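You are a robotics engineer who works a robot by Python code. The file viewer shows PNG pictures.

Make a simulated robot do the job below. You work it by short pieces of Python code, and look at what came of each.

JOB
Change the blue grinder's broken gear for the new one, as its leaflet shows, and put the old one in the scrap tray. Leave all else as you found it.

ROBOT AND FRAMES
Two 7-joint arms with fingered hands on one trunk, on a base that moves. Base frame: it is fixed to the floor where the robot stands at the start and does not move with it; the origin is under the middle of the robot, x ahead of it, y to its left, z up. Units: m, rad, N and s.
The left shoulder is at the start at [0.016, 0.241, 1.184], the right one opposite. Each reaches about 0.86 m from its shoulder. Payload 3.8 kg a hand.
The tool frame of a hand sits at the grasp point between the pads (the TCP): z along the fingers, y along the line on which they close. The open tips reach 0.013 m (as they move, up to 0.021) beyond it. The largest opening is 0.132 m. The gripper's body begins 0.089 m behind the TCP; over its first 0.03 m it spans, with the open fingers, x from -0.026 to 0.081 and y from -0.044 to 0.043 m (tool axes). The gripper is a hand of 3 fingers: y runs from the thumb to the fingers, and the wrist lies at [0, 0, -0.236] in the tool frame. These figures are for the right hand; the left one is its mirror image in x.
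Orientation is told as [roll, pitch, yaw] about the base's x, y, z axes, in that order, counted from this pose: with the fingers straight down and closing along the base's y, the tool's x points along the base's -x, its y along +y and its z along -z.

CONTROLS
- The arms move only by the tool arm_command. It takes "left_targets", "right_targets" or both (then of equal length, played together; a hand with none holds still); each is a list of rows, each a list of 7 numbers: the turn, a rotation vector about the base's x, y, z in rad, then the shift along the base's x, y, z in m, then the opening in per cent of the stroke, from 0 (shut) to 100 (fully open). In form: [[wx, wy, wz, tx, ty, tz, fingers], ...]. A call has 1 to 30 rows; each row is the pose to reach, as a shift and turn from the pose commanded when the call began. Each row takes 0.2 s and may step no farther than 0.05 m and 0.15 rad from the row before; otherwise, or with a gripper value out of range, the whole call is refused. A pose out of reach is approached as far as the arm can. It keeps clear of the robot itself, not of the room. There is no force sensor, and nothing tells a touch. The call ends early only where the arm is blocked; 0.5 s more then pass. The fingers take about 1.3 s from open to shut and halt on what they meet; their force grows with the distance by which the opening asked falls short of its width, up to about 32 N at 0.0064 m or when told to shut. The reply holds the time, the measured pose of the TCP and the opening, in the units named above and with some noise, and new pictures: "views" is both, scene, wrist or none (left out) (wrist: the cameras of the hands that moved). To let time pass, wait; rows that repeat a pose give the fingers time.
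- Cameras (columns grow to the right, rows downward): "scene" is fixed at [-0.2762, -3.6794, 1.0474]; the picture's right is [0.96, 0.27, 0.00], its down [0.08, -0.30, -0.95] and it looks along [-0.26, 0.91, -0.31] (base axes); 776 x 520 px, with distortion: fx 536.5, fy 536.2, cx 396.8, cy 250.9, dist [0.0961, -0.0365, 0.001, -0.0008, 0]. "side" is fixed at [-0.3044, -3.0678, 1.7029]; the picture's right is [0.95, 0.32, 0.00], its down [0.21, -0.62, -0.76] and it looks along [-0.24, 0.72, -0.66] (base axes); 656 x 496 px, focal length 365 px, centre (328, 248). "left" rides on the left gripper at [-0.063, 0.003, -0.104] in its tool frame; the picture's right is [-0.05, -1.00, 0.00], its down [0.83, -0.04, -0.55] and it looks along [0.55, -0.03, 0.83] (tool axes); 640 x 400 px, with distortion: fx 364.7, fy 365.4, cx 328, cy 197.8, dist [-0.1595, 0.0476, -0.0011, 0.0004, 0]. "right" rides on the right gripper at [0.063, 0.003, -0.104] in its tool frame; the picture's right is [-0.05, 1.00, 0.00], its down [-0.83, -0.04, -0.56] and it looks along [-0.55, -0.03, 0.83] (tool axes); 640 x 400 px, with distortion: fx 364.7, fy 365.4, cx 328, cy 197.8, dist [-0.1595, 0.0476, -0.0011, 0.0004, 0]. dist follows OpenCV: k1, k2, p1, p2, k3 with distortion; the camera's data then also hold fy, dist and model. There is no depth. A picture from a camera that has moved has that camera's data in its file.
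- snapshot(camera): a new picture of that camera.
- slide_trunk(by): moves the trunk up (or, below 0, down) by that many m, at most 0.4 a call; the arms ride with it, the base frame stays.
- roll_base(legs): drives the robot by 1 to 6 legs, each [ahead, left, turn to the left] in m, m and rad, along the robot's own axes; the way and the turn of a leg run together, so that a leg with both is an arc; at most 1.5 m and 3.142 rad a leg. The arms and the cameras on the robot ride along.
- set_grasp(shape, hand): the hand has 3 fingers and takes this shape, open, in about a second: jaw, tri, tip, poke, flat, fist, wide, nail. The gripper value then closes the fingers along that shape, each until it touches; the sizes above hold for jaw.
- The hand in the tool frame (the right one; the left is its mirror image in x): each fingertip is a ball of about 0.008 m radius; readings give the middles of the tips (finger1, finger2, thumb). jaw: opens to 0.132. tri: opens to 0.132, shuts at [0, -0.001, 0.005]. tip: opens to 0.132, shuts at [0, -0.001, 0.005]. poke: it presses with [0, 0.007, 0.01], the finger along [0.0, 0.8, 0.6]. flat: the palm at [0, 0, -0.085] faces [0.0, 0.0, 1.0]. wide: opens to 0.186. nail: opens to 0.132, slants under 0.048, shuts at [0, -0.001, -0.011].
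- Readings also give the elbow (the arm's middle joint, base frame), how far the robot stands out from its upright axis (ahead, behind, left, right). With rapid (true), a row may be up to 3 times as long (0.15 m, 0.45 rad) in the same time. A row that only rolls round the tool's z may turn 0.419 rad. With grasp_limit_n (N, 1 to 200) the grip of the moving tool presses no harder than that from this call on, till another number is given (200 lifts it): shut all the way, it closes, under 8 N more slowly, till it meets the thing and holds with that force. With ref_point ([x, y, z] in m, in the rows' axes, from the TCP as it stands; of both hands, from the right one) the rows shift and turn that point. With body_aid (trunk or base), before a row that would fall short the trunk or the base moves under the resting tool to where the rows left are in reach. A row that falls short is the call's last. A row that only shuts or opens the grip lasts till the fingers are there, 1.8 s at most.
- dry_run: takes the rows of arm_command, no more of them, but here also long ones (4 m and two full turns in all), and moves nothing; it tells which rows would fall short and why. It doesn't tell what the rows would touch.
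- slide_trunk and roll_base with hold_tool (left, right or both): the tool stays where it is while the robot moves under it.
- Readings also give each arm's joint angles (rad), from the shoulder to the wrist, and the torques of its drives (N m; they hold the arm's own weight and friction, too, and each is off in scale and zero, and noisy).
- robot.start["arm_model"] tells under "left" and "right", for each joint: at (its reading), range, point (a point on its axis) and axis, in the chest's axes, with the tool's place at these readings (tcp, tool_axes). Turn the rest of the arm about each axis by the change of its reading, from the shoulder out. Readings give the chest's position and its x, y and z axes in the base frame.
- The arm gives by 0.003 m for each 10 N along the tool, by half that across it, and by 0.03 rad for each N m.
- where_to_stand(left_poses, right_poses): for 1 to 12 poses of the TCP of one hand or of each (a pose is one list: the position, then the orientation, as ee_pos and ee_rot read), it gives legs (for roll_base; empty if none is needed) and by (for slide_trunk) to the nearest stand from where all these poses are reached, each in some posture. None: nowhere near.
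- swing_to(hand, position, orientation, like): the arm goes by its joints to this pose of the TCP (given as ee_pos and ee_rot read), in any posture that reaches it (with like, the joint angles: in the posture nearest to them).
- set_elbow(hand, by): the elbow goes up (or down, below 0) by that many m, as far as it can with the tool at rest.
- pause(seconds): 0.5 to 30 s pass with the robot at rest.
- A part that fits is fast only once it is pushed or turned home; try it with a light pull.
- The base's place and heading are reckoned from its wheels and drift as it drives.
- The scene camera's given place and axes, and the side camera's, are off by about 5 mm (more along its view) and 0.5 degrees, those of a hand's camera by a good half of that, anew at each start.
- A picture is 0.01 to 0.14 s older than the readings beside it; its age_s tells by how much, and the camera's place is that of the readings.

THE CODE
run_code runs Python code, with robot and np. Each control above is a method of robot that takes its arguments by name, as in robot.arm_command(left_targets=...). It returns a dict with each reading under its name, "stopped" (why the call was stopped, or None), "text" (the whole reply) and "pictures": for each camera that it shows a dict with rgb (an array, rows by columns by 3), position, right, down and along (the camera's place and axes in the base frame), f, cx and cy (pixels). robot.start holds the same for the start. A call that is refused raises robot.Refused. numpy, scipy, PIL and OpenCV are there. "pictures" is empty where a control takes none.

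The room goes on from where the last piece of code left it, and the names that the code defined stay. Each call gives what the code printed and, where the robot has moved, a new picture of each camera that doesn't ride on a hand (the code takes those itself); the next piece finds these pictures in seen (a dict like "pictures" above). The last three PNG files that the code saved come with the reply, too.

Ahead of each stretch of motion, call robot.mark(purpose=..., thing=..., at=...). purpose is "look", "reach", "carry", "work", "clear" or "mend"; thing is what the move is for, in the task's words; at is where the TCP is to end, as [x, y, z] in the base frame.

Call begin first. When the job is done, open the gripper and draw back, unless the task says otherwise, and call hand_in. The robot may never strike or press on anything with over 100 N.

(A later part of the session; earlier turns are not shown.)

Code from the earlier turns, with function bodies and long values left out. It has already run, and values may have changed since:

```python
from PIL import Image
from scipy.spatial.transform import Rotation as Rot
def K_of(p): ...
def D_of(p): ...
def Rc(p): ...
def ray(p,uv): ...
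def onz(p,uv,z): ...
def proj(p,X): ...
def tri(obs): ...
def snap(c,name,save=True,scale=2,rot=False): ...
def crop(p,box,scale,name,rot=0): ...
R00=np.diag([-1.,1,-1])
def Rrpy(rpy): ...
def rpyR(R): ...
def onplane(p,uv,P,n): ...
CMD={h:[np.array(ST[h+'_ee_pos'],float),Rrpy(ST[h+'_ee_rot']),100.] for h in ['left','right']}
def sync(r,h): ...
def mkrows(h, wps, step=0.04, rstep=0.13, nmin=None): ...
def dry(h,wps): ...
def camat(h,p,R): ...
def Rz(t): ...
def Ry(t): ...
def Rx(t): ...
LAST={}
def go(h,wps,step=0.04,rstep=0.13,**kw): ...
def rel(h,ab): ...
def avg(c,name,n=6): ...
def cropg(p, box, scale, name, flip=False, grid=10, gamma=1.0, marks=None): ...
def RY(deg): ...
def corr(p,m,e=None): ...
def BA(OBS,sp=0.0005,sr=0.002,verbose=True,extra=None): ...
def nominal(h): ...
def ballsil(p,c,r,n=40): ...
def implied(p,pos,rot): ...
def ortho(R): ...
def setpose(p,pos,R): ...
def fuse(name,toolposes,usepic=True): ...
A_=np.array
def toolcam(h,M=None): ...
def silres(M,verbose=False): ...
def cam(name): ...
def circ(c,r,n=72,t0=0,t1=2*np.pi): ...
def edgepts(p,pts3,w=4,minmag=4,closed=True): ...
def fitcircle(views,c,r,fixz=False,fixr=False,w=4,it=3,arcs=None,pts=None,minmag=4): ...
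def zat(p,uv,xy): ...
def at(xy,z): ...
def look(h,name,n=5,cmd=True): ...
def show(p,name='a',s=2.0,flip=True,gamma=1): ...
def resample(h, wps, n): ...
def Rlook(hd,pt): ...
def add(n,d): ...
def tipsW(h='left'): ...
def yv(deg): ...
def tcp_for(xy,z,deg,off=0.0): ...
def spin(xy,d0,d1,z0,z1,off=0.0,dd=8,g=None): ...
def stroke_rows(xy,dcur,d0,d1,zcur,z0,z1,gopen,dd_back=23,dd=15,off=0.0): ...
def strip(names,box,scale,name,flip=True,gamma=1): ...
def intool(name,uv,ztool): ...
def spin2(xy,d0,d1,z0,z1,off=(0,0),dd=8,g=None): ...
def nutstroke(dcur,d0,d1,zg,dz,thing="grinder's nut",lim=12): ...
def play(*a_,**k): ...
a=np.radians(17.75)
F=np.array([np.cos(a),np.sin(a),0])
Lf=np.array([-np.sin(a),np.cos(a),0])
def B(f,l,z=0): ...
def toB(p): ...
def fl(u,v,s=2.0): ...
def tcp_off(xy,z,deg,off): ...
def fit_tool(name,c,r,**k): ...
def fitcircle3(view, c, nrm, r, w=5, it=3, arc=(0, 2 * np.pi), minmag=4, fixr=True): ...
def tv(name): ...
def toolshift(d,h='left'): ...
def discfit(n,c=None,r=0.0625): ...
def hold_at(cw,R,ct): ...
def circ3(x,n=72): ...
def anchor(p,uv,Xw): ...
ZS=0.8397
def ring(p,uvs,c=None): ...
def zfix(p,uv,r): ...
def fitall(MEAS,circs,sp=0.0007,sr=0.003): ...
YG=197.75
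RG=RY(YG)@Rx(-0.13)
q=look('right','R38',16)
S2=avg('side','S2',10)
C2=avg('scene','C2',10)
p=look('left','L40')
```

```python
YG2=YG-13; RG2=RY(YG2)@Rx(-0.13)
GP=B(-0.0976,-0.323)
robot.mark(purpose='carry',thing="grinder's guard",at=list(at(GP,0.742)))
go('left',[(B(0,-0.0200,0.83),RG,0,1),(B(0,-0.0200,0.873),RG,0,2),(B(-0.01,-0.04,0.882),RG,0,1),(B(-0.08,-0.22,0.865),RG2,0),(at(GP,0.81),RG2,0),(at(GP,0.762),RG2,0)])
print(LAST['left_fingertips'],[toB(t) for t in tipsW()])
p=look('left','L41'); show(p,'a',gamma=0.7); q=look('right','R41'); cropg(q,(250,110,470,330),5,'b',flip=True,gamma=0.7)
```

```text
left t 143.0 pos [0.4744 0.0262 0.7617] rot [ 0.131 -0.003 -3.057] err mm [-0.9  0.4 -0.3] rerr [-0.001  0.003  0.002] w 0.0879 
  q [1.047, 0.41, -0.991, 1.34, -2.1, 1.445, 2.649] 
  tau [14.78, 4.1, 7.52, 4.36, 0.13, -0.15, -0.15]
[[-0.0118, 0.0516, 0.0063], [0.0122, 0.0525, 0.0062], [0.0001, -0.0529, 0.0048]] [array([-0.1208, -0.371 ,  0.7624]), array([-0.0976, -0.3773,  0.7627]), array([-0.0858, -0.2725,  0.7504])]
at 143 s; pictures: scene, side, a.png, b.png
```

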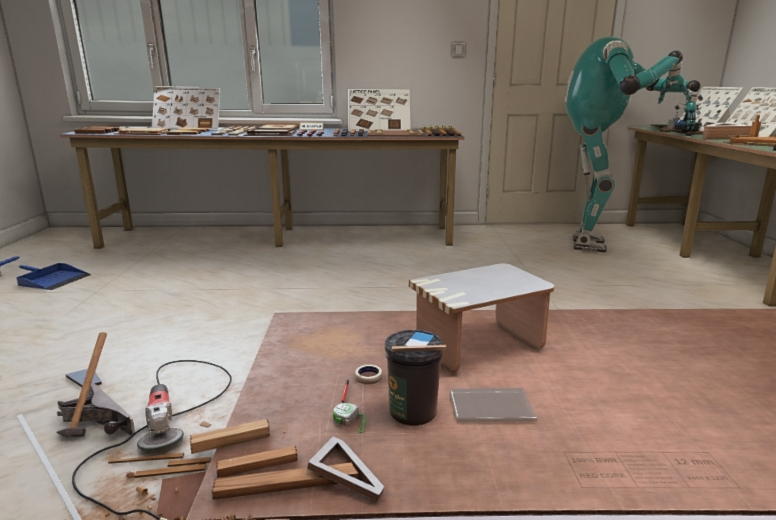

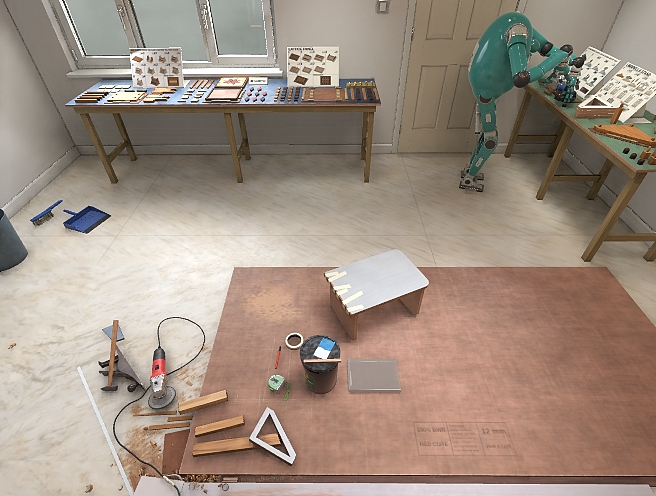

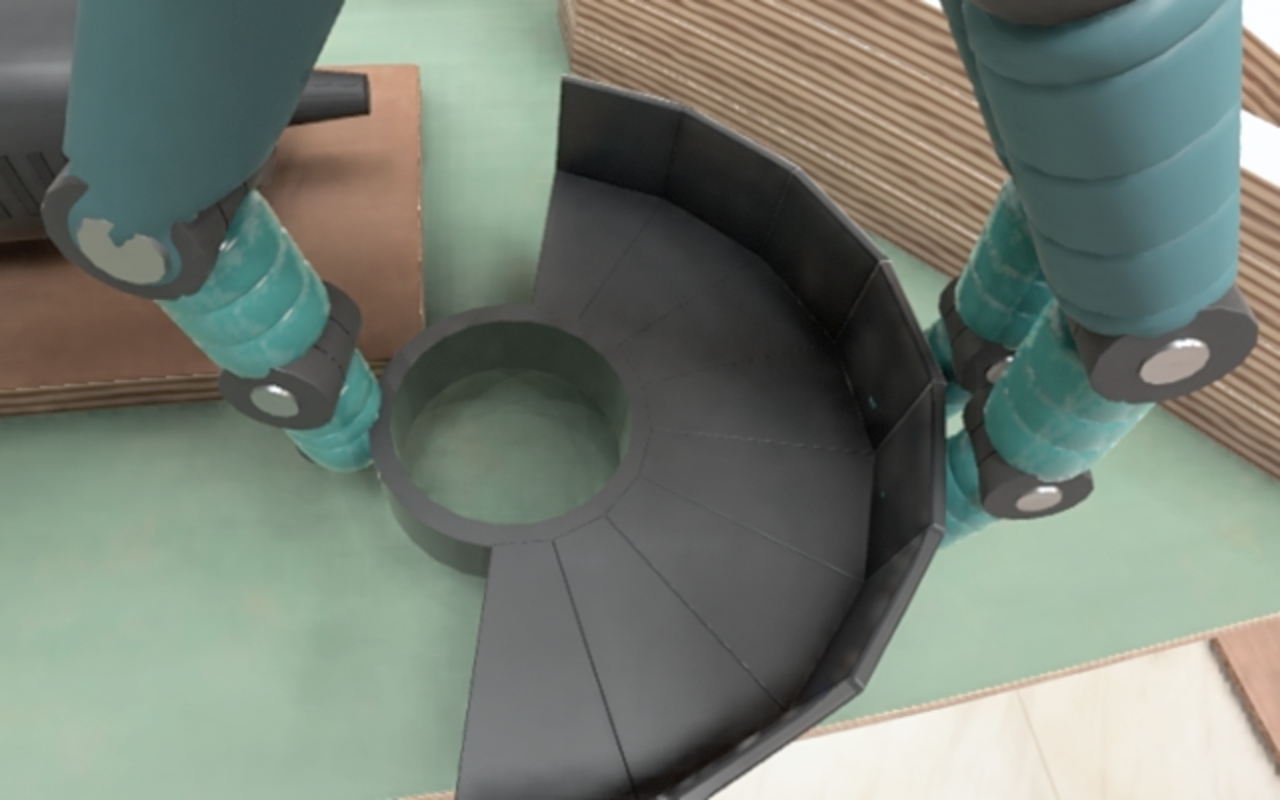

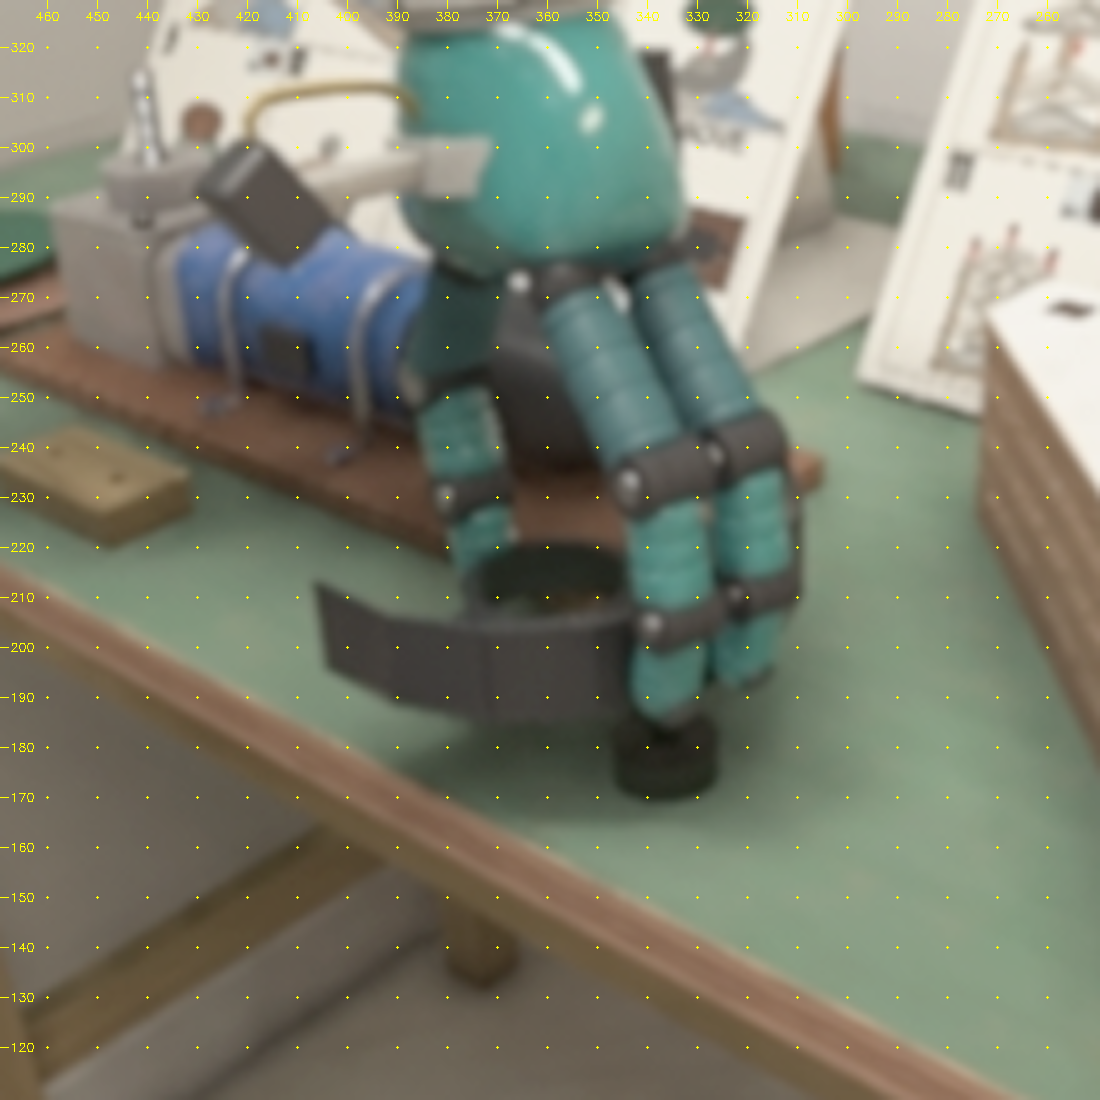

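```python
go('left',[(at(GP,0.748),None,0,1),(at(GP,0.7418),None,0,2)])
GUARDPOSE=(CMD['left'][0].copy(),CMD['left'][1].copy())
robot.mark(purpose='clear',thing="grinder's guard",at=list(at(GP,0.81)))
go('left',[(None,None,80,1)],quiet=True)
p=look('left','L42'); show(p,'a',gamma=0.7)
for f_,l_,z_,pt in [(0.27,-0.03,1.09,50),(0.25,0.0,1.10,45),(0.28,-0.05,1.08,55)]:
    Rv=Rz(a)@Ry(-np.radians(pt))@R00
    cp,cd=camat('left',B(f_,l_,z_),Rv); print(toB(cp),cd)
    dry('left',[(at(GP,0.80),None,80),(B(-0.05,-0.22,0.93),RY(120),100),(B(0.08,-0.1,1.04),RY(40),100),(B(f_,l_,z_),Rv,100)])
```

```text
left t 143.9 pos [0.4744 0.0268 0.7424] rot [ 0.132 -0.003 -3.055] err mm [-0.9  1.   0.6] rerr [-0.002  0.003  0.004] w 0.0879 
  q [1.03, 0.393, -1.005, 1.297, -2.115, 1.407, 2.625] 
  tau [14.59, 3.14, 6.92, 3.88, 0.1, -0.19, -0.2]
[ 0.2308 -0.027   1.2051] [ 0.278   0.0575 -0.9548]
every row is in reach
left fingertips at the last pose, as now bent (base frame): [[0.729, 0.478, 1.096], [0.714, 0.473, 1.079], [0.758, 0.359, 1.088]]
[0.221  0.003  1.2181] [ 0.1977  0.0318 -0.9758]
every row is in reach
left fingertips at the last pose, as now bent (base frame): [[0.701, 0.501, 1.105], [0.685, 0.495, 1.089], [0.729, 0.382, 1.098]]
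[ 0.2309 -0.047   1.1913] [ 0.3562  0.0825 -0.9266]
every row is in reach
left fingertips at the last pose, as now bent (base frame): [[0.744, 0.462, 1.087], [0.73, 0.458, 1.068], [0.773, 0.343, 1.079]]
at 145 s; pictures: scene, side, a.png
```

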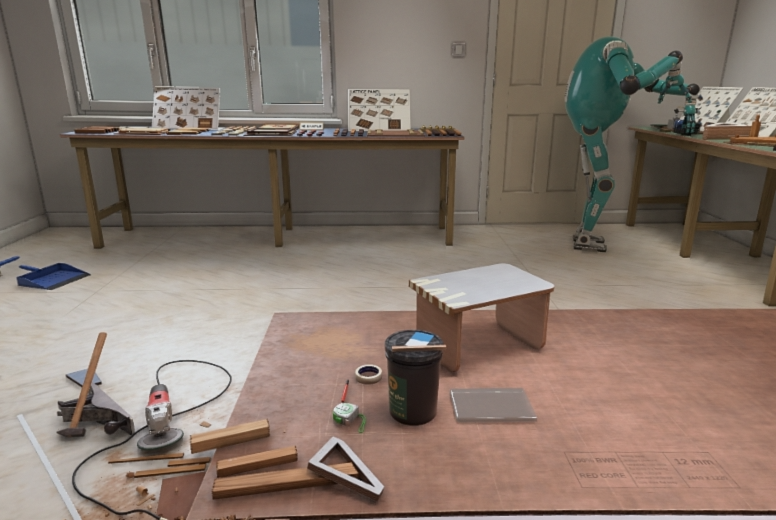

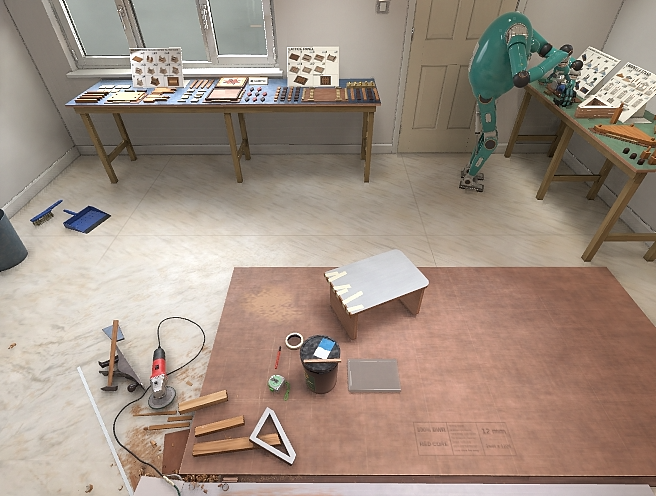

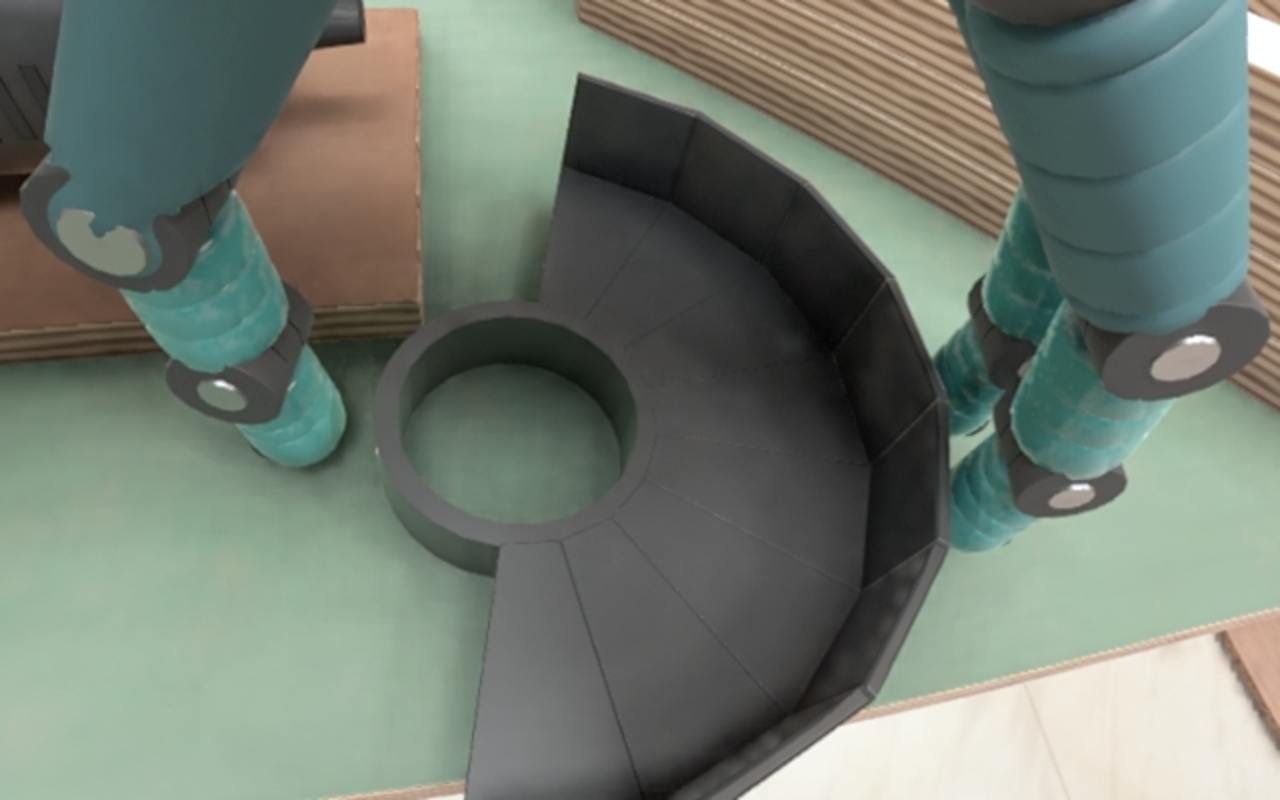

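```python
r13=cam('R13'); r38=cam('R38')
print('TL',toB(onplane(r13,fl(640,56),B(0,0.2154),Lf)))
Rv=Rz(a)@Ry(-np.radians(50))@R00
robot.mark(purpose='look',thing="screwdriver, new gear and scrap tray",at=list(B(0.29,-0.02,1.09)))
go('left',[(at(GP,0.765)-0.002*Lf,None,88,2),(at(GP,0.81),None,100,1),(B(-0.05,-0.22,0.93),RY(120),100),(B(0.08,-0.1,1.05),RY(40),100),(B(0.29,-0.02,1.09),Rv,100)],step=0.048,rstep=0.145)
p=look('left','L43',8); show(p,'a',s=2.4,flip=False,gamma=0.8)
```

```text
TL [0.2595 0.2154 0.9841]
left t 151.6 pos [0.7529 0.4343 1.0902] rot [ 0.008 -0.874  0.309] err mm [0.8 1.7 0.2] rerr [0.005 0.    0.005] w 0.131 
  q [1.456, 1.014, -1.038, 0.972, -2.166, 0.984, -0.873] 
  tau [16.19, 8.15, 6.61, 0.82, -0.48, -0.56, -0.15]
at 152 s; pictures: scene, side, a.png
```

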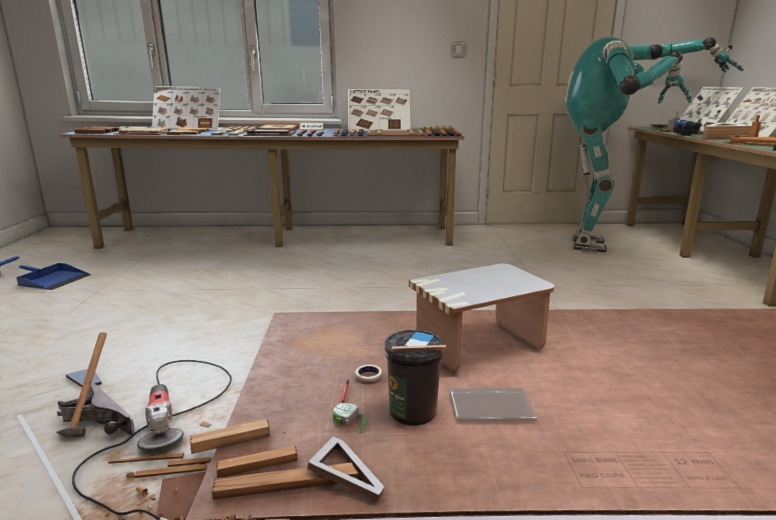

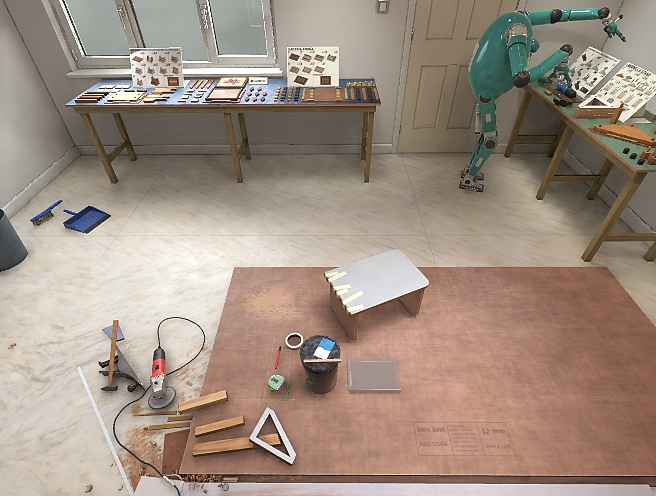

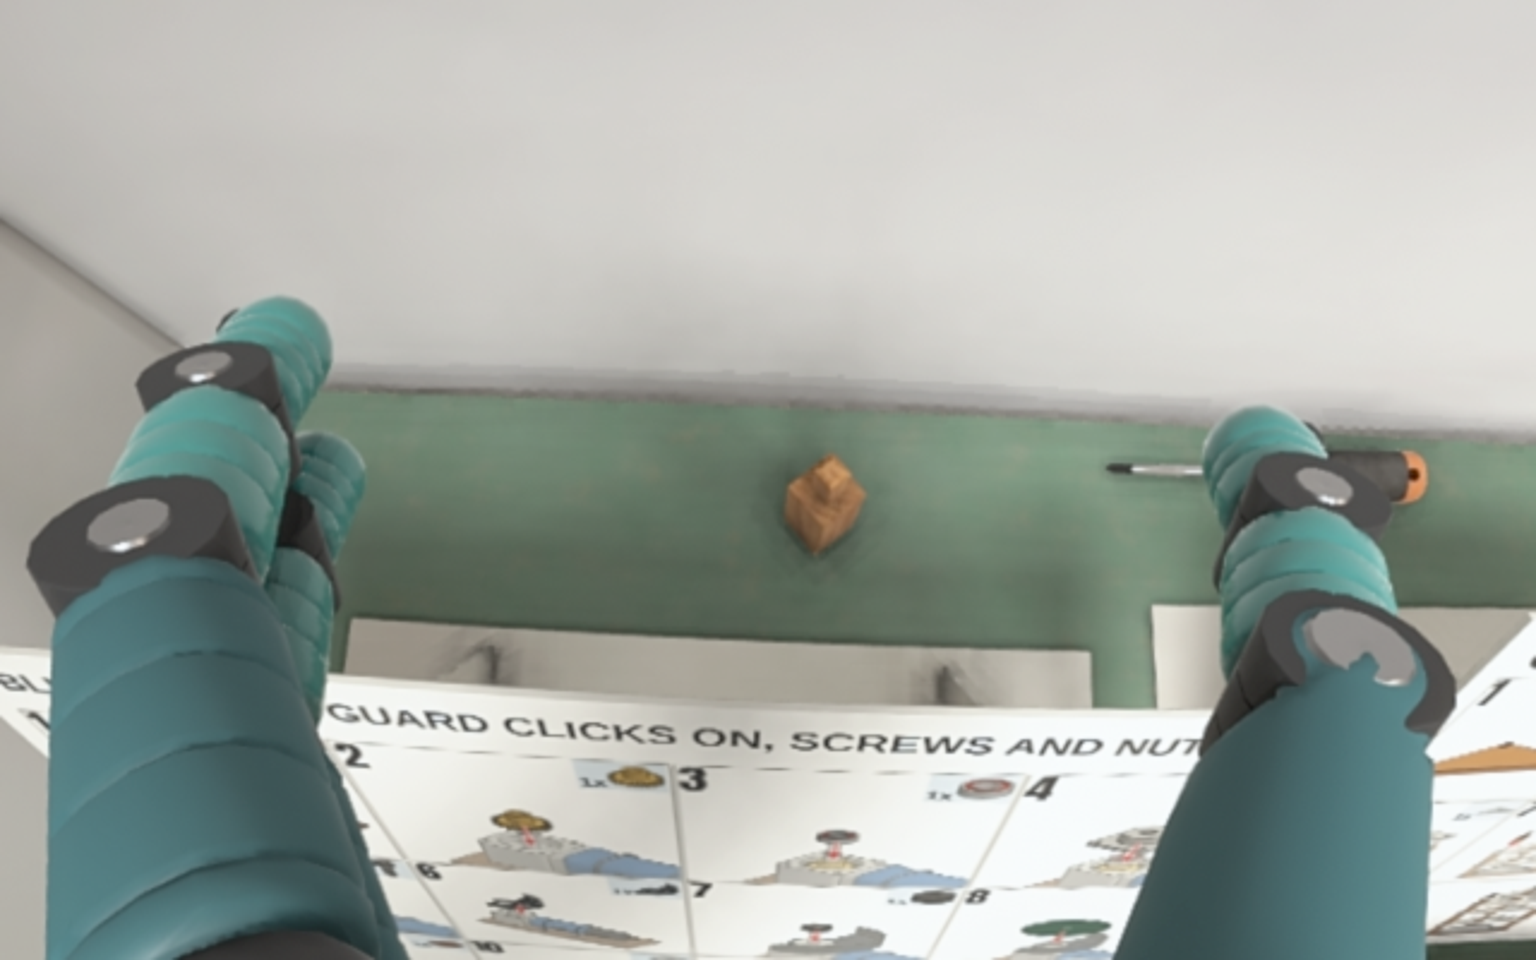

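```python
def raw(u,v,s=2.4): return ((u+.5)/s-.5,(v+.5)/s-.5)
for n,uv,z in [('tip',(1107,468),0.728),('end',(1427,478),0.735),('post',(818,548),0.721),('back1',(340,388),0.721),('back2',(1500,441),0.721),('base1R',(1090,652),0.722),('base1L',(352,620),0.722),('base2L',(1152,605),0.722),('top',(700,695),0.984),('top2',(1200,710),0.984),('corner',(100,285),0.9)]:
    print(n,toB(onz(p,raw(*uv),z)))
print(toB(p['position']))
cropg(p,(450,165,610,225),9,'a',gamma=0.7)
```

```text
tip [ 0.407  -0.2199  0.728 ]
end [ 0.4079 -0.4346  0.735 ]
post [ 0.3537 -0.0486  0.721 ]
back1 [0.4395 0.248  0.721 ]
back2 [ 0.4412 -0.5107  0.721 ]
base1R [ 0.2987 -0.2057  0.722 ]
base1L [0.2989 0.2154 0.722 ]
base2L [ 0.3265 -0.2451  0.722 ]
top [ 0.26   -0.0032  0.984 ]
top2 [ 0.2588 -0.1353  0.984 ]
corner [0.4145 0.2711 0.9   ]
[ 0.2524 -0.0179  1.2107]
at 152 s; pictures: a.png
```

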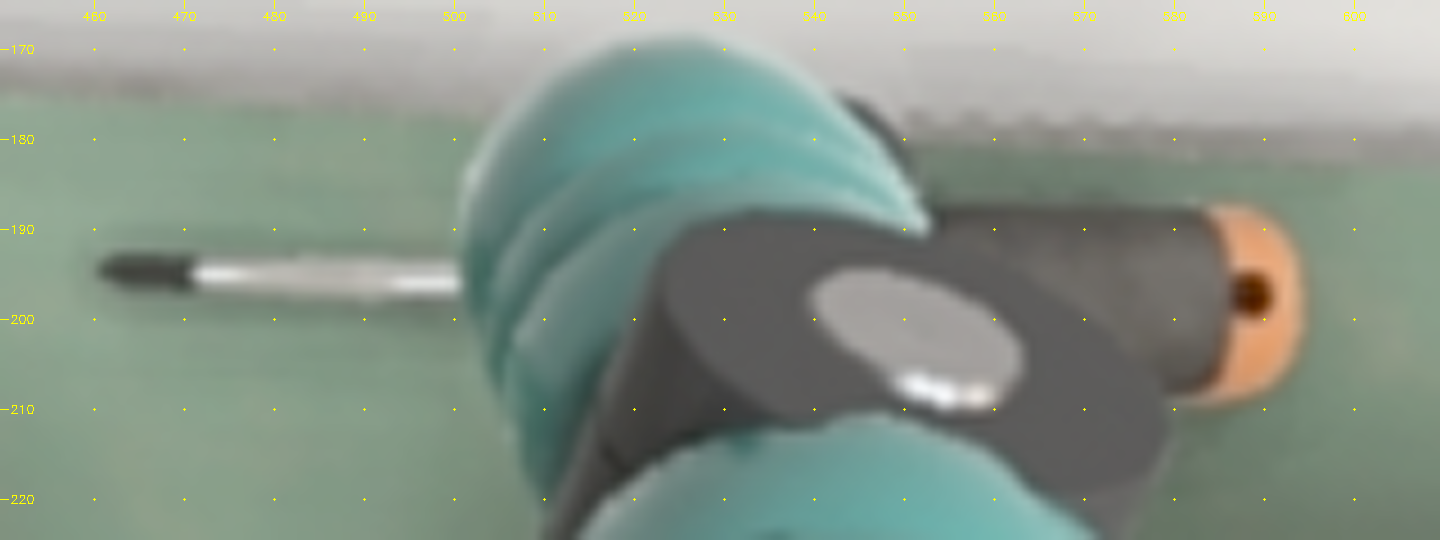

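```python
def Rax(v,t): return Rot.from_rotvec(A_(v)/np.linalg.norm(v)*t).as_matrix()
for ang,f_,l_,z_ in [(-42,0.32,-0.16,1.12),(-40,0.31,-0.14,1.12)]:
    Rv2=Rax(F,np.radians(ang))@Rz(a)@Ry(-np.radians(52))@R00
    cp,cd=camat('left',B(f_,l_,z_),Rv2); print(toB(cp),cd@F,cd@Lf,cd[2])
    r=dry('left',[(B(f_,l_,z_),Rv2,100)])
    if 'fall short' not in r['text']:
        robot.mark(purpose='look',thing="new gear and scrap tray",at=list(B(f_,l_,z_)))
        go('left',[(B(f_,l_,z_),Rv2,100)]); p=look('left','L44',8); show(p,'a',s=2.4,flip=False,gamma=0.8); break
```

```text
[ 0.2768 -0.0817  1.2025] 0.3154351140644672 -0.6542245942483644 -0.6817557253853462
every row is in reach
left fingertips at the last pose, as now bent (base frame): [[0.816, 0.369, 1.076], [0.805, 0.352, 1.062], [0.844, 0.255, 1.169]]
left t 153.2 pos [0.8228 0.3093 1.1201] rot [-0.971 -0.622  1.015] err mm [-0.5  0.9  0.1] rerr [-0.003  0.002 -0.003] w 0.131 
  q [1.447, 0.782, -0.799, 0.714, -1.909, 0.668, -0.728] 
  tau [17.66, 8.84, 5.45, 3.18, 0.05, -0.8, -0.18]
at 153 s; pictures: scene, side, a.png
```

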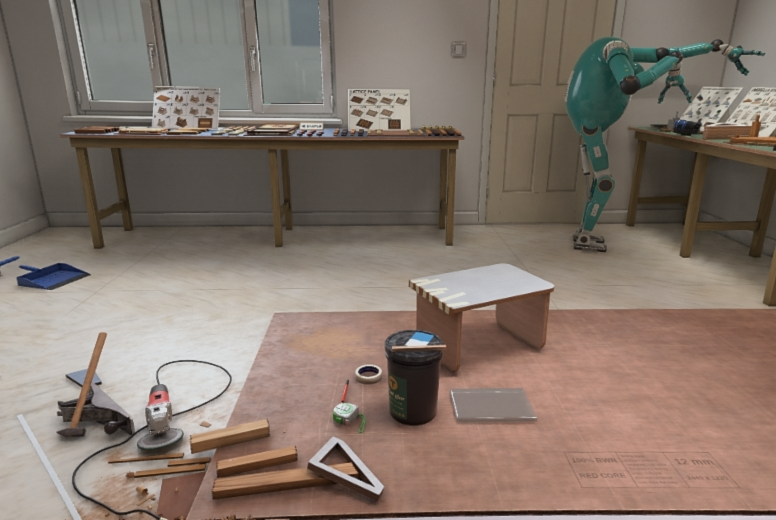

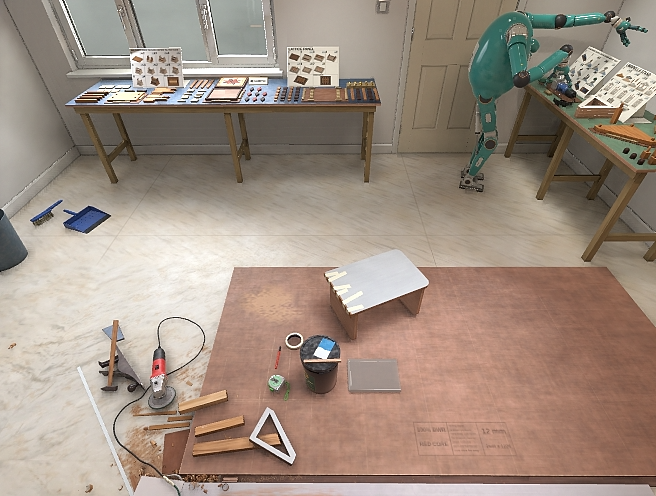

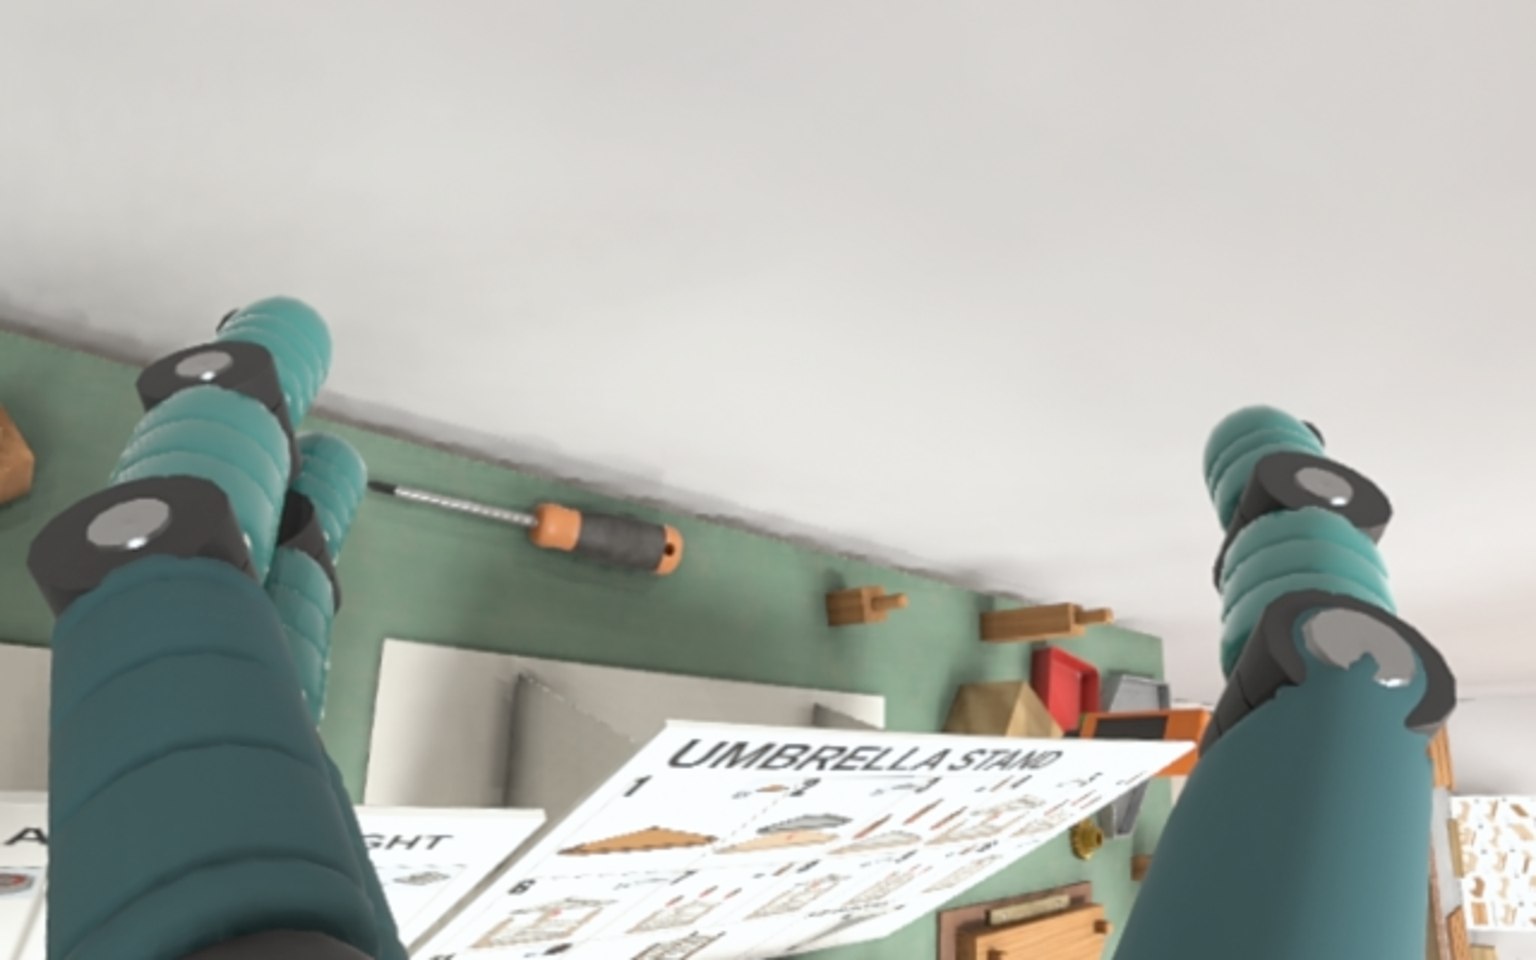

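```python
for n,uv,z in [('gear',(1085,840),0.73),('red1',(1033,650),0.721),('red2',(1095,675),0.75),('grey',(1120,680),0.74),('grey2',(1125,832),0.74),('stand',(960,688),0.721),('stand2',(945,730),0.721),('corner',(1163,637),0.721),('post1',(828,608),0.721),('post2',(982,626),0.721),('ubase',(940,915),0.721),('ubase2',(1090,885),0.721),('leaf2base',(885,698),0.722),('sd_tip',(368,484),0.728),('sd_end',(683,550),0.735)]:
    print(n,toB(onz(p,raw(*uv),z)))
cropg(p,(385,245,525,385),9,'a',gamma=0.8)
print('leaf2 top', toB(onplane(p,raw(667,722),B(0,-0.245),Lf)), toB(onplane(p,raw(1195,743),B(0,-0.745),Lf)))
```

```text
gear [ 0.1938 -0.9991  0.73  ]
red1 [ 0.3944 -0.9154  0.721 ]
red2 [ 0.372  -0.9996  0.75  ]
grey [ 0.3727 -1.0849  0.74  ]
grey2 [ 0.198  -1.0785  0.74  ]
stand [ 0.3452 -0.7777  0.721 ]
stand2 [ 0.3054 -0.7529  0.721 ]
corner [ 0.4453 -1.2728  0.721 ]
post1 [ 0.3968 -0.5936  0.721 ]
post2 [ 0.4089 -0.8177  0.721 ]
ubase [ 0.1442 -0.7447  0.721 ]
ubase2 [ 0.1431 -1.0253  0.721 ]
leaf2base [ 0.3291 -0.6653  0.722 ]
sd_tip [ 0.4095 -0.2185  0.728 ]
sd_end [ 0.413  -0.4327  0.735 ]
leaf2 top [ 0.2868 -0.245   0.9823] [ 0.2904 -0.745   0.9548]
at 153 s; pictures: a.png
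```

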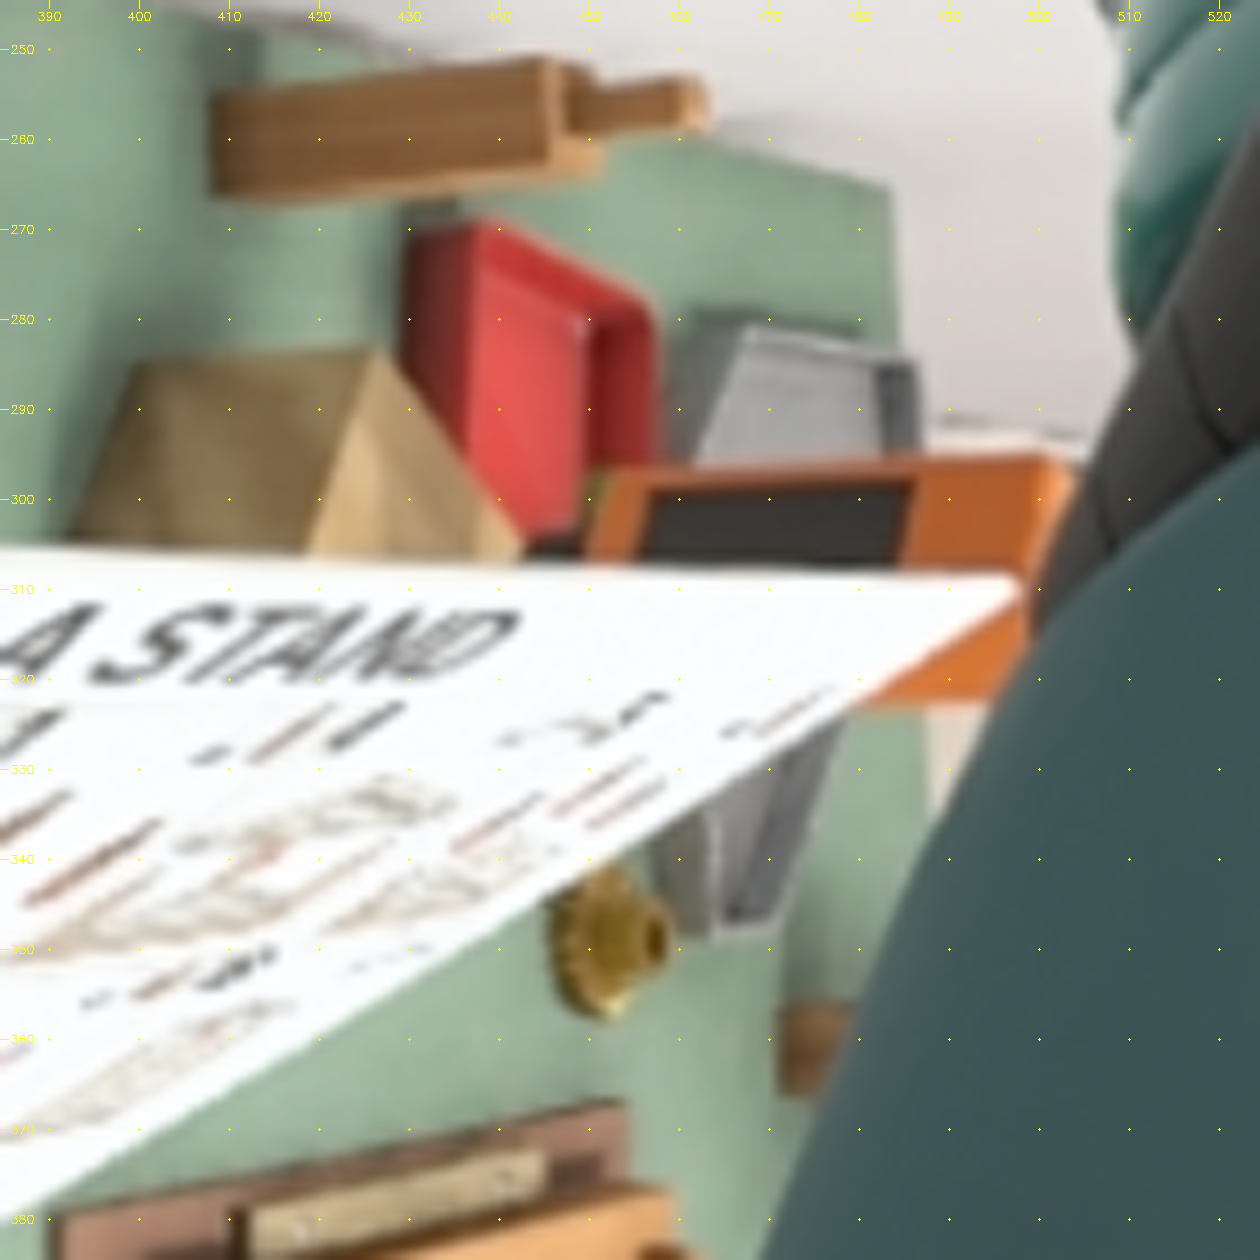

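```python
C3_=avg('scene','C3',8); S3=avg('side','S3',8)
ms=[np.vstack([proj(C3_,[[x,0,z] for z in np.arange(0,1.35,0.05)]) for x in xs]) for xs in ([0],[0.1],[0.2],[-0.1,-0.2])]
cropg(C3_,(545,20,705,270),5,'a',marks=ms,gamma=0.8,grid=50)
r38=cam('R38'); r13=cam('R13')
print('midleg',toB(onplane(r38,fl(735,620),B(-0.125,0),F)),toB(onplane(r38,fl(800,660),B(-0.125,0),F)),'leftleg',toB(onz(r38,fl(362,657),0)))
r0=cam('R0'); print('midleg foot',toB(onz(r0,(277,64),0)),toB(onz(r0,(266,68),0)),'right foot',toB(onz(r0,(75,155),0)), 'left', toB(onz(r0,(580,0),0)))
print(LAST['text'])
print(robot.where_to_stand(right_poses=[list(B(0.30,-0.82,0.90))+[0,0,0.3],list(B(0.194,-1.0,0.745))+[0,0,0.3]])['text'])
```

```text
midleg [-0.125  -0.4732  0.6565] [-0.125  -0.5187  0.6527] leftleg [-0.0774  0.258   0.    ]
midleg foot [-0.0821 -0.4476 -0.    ] [-0.0832 -0.48    0.    ] right foot [-0.0772 -1.1917  0.    ] left [0.0201 0.3683 0.    ]
time: 153.2
left_ee_pos: [0.8228, 0.3093, 1.1201]
left_ee_rot: [-0.971, -0.622, 1.015]
left_width: 0.131
left_shape: jaw
left_fingertips: [[-0.0114, 0.0746, 0.0054], [0.0115, 0.074, 0.0044], [0.0001, -0.0747, 0.0042]]
left_joint angles: [1.447, 0.782, -0.799, 0.714, -1.909, 0.668, -0.728]
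left_joint torques: [17.66, 8.84, 5.45, 3.18, 0.05, -0.8, -0.18]
left_elbow: [0.3192, 0.3652, 1.18]
right_ee_pos: [0.3325, -0.261, 0.9303]
right_ee_rot: [0.001, -0.436, 1.043]
right_width: 0.1319
right_shape: jaw
right_fingertips: [[0.0125, 0.0735, 0.0042], [-0.0122, 0.0739, 0.0045], [0.0001, -0.0751, 0.0038]]
right_joint angles: [0.229, 1.012, 0.051, 2.34, 1.361, -1.635, -1.815]
right_joint torques: [6.49, 9.17, 4.75, 1.92, 0.12, 0.36, 0.03]
right_elbow: [0.0688, -0.5143, 1.0157]
left joints allow a turn about the tool's z of: [2.269, -4.189]
trunk travel left (down, up): [-0.482, 0.0]
robot x, y, heading: [0.0011, 0.0014, -0.001]
stands out: [0.856, 0.28, 0.437, 0.594]
chest position: [-0.0171, 0.0003, 1.1826]
chest axes: [[0.9923, 0.0001, -0.1242], [0.0, 1.0, 0.0002], [0.1242, -0.0002, 0.9923]]
legs: [[0.525, -0.45, 0.0], [0.0, 0.0, 0.262]]
by: -0.1
at 153 s; pictures: scene, side, a.png
```

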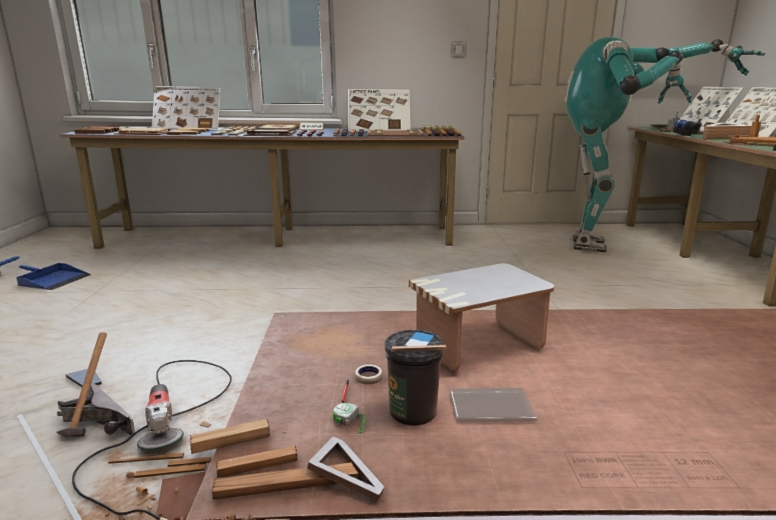

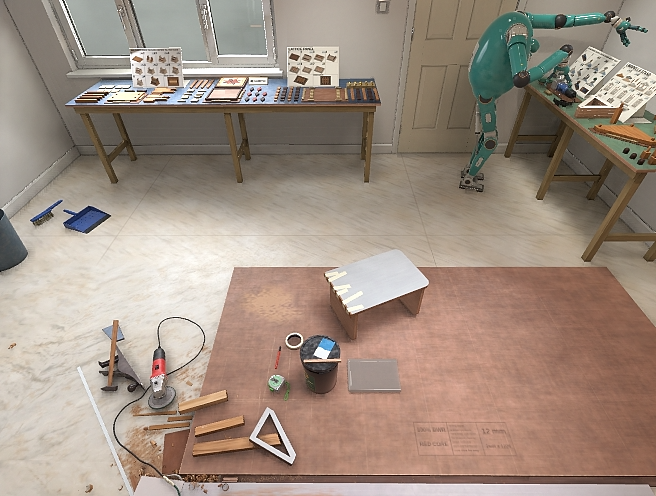

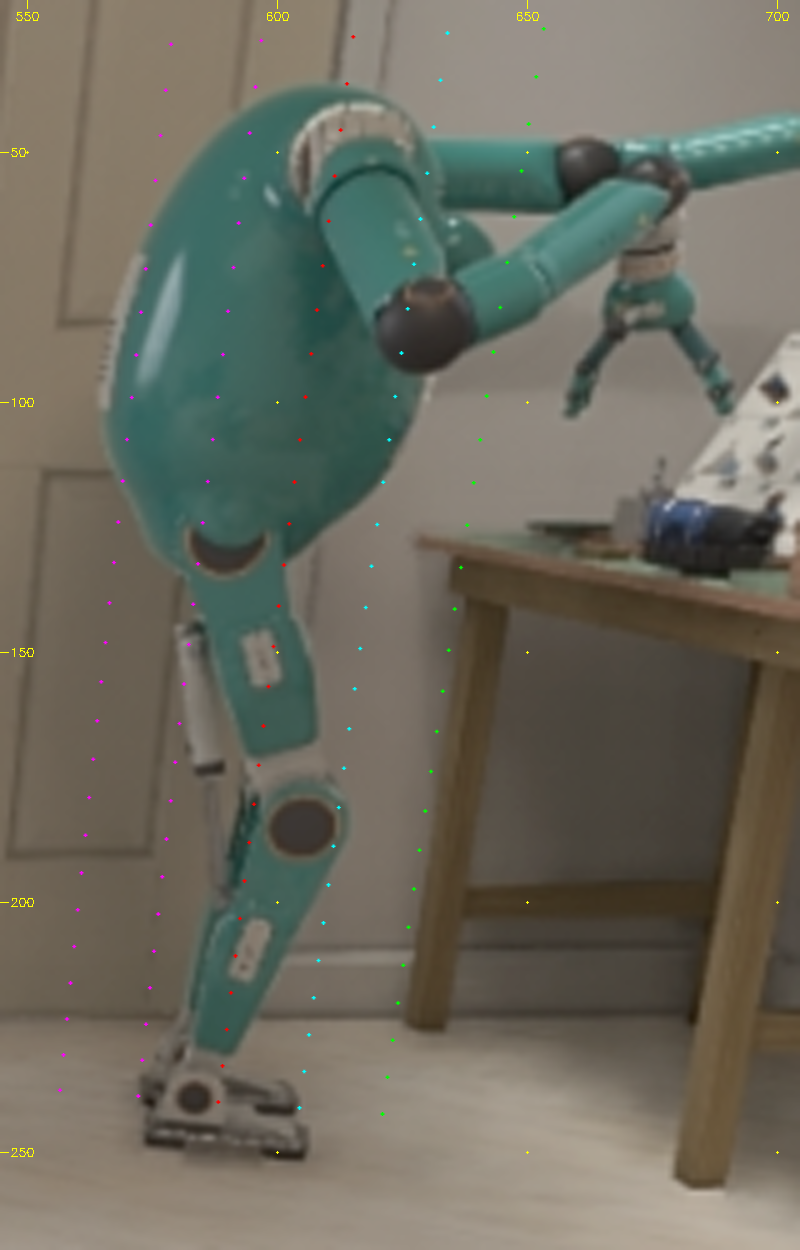

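```python
show(cam('L44'),'a',2.0)
s=robot.snapshot(camera='scene')['pictures']['scene']; c=robot.snapshot(camera='side')['pictures']['side']
Image.fromarray(s['rgb']).resize((1552,1040),Image.BICUBIC).save('b.png')
Image.fromarray(c['rgb']).resize((1312,992),Image.BICUBIC).save('c.png')
print({k:v for k,v in LAST.items() if k not in('pictures','text')})
```

```text
{'stopped': None, 'time': 153.2, 'left_ee_pos': [0.8228, 0.3093, 1.1201], 'left_ee_rot': [-0.971, -0.622, 1.015], 'left_width': 0.131, 'left_shape': 'jaw', 'left_fingertips': [[-0.0114, 0.0746, 0.0054], [0.0115, 0.074, 0.0044], [0.0001, -0.0747, 0.0042]], 'left_joint angles': [1.447, 0.782, -0.799, 0.714, -1.909, 0.668, -0.728], 'left_joint torques': [17.66, 8.84, 5.45, 3.18, 0.05, -0.8, -0.18], 'left_elbow': [0.3192, 0.3652, 1.18], 'right_ee_pos': [0.3325, -0.261, 0.9303], 'right_ee_rot': [0.001, -0.436, 1.043], 'right_width': 0.1319, 'right_shape': 'jaw', 'right_fingertips': [[0.0125, 0.0735, 0.0042], [-0.0122, 0.0739, 0.0045], [0.0001, -0.0751, 0.0038]], 'right_joint angles': [0.229, 1.012, 0.051, 2.34, 1.361, -1.635, -1.815], 'right_joint torques': [6.49, 9.17, 4.75, 1.92, 0.12, 0.36, 0.03], 'right_elbow': [0.0688, -0.5143, 1.0157], "left joints allow a turn about the tool's z of": [2.269, -4.189], 'trunk travel left (down, up)': [-0.482, 0.0], 'robot x, y, heading': [0.0011, 0.0014, -0.001], 'stands out': [0.856, 0.28, 0.437, 0.594], 'chest position': [-0.0171, 0.0003, 1.1826], 'chest axes': [[0.9923, 0.0001, -0.1242], [0.0, 1.0, 0.0002], [0.1242, -0.0002, 0.9923]]}
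at 153 s; pictures: a.png, b.png, c.png
```

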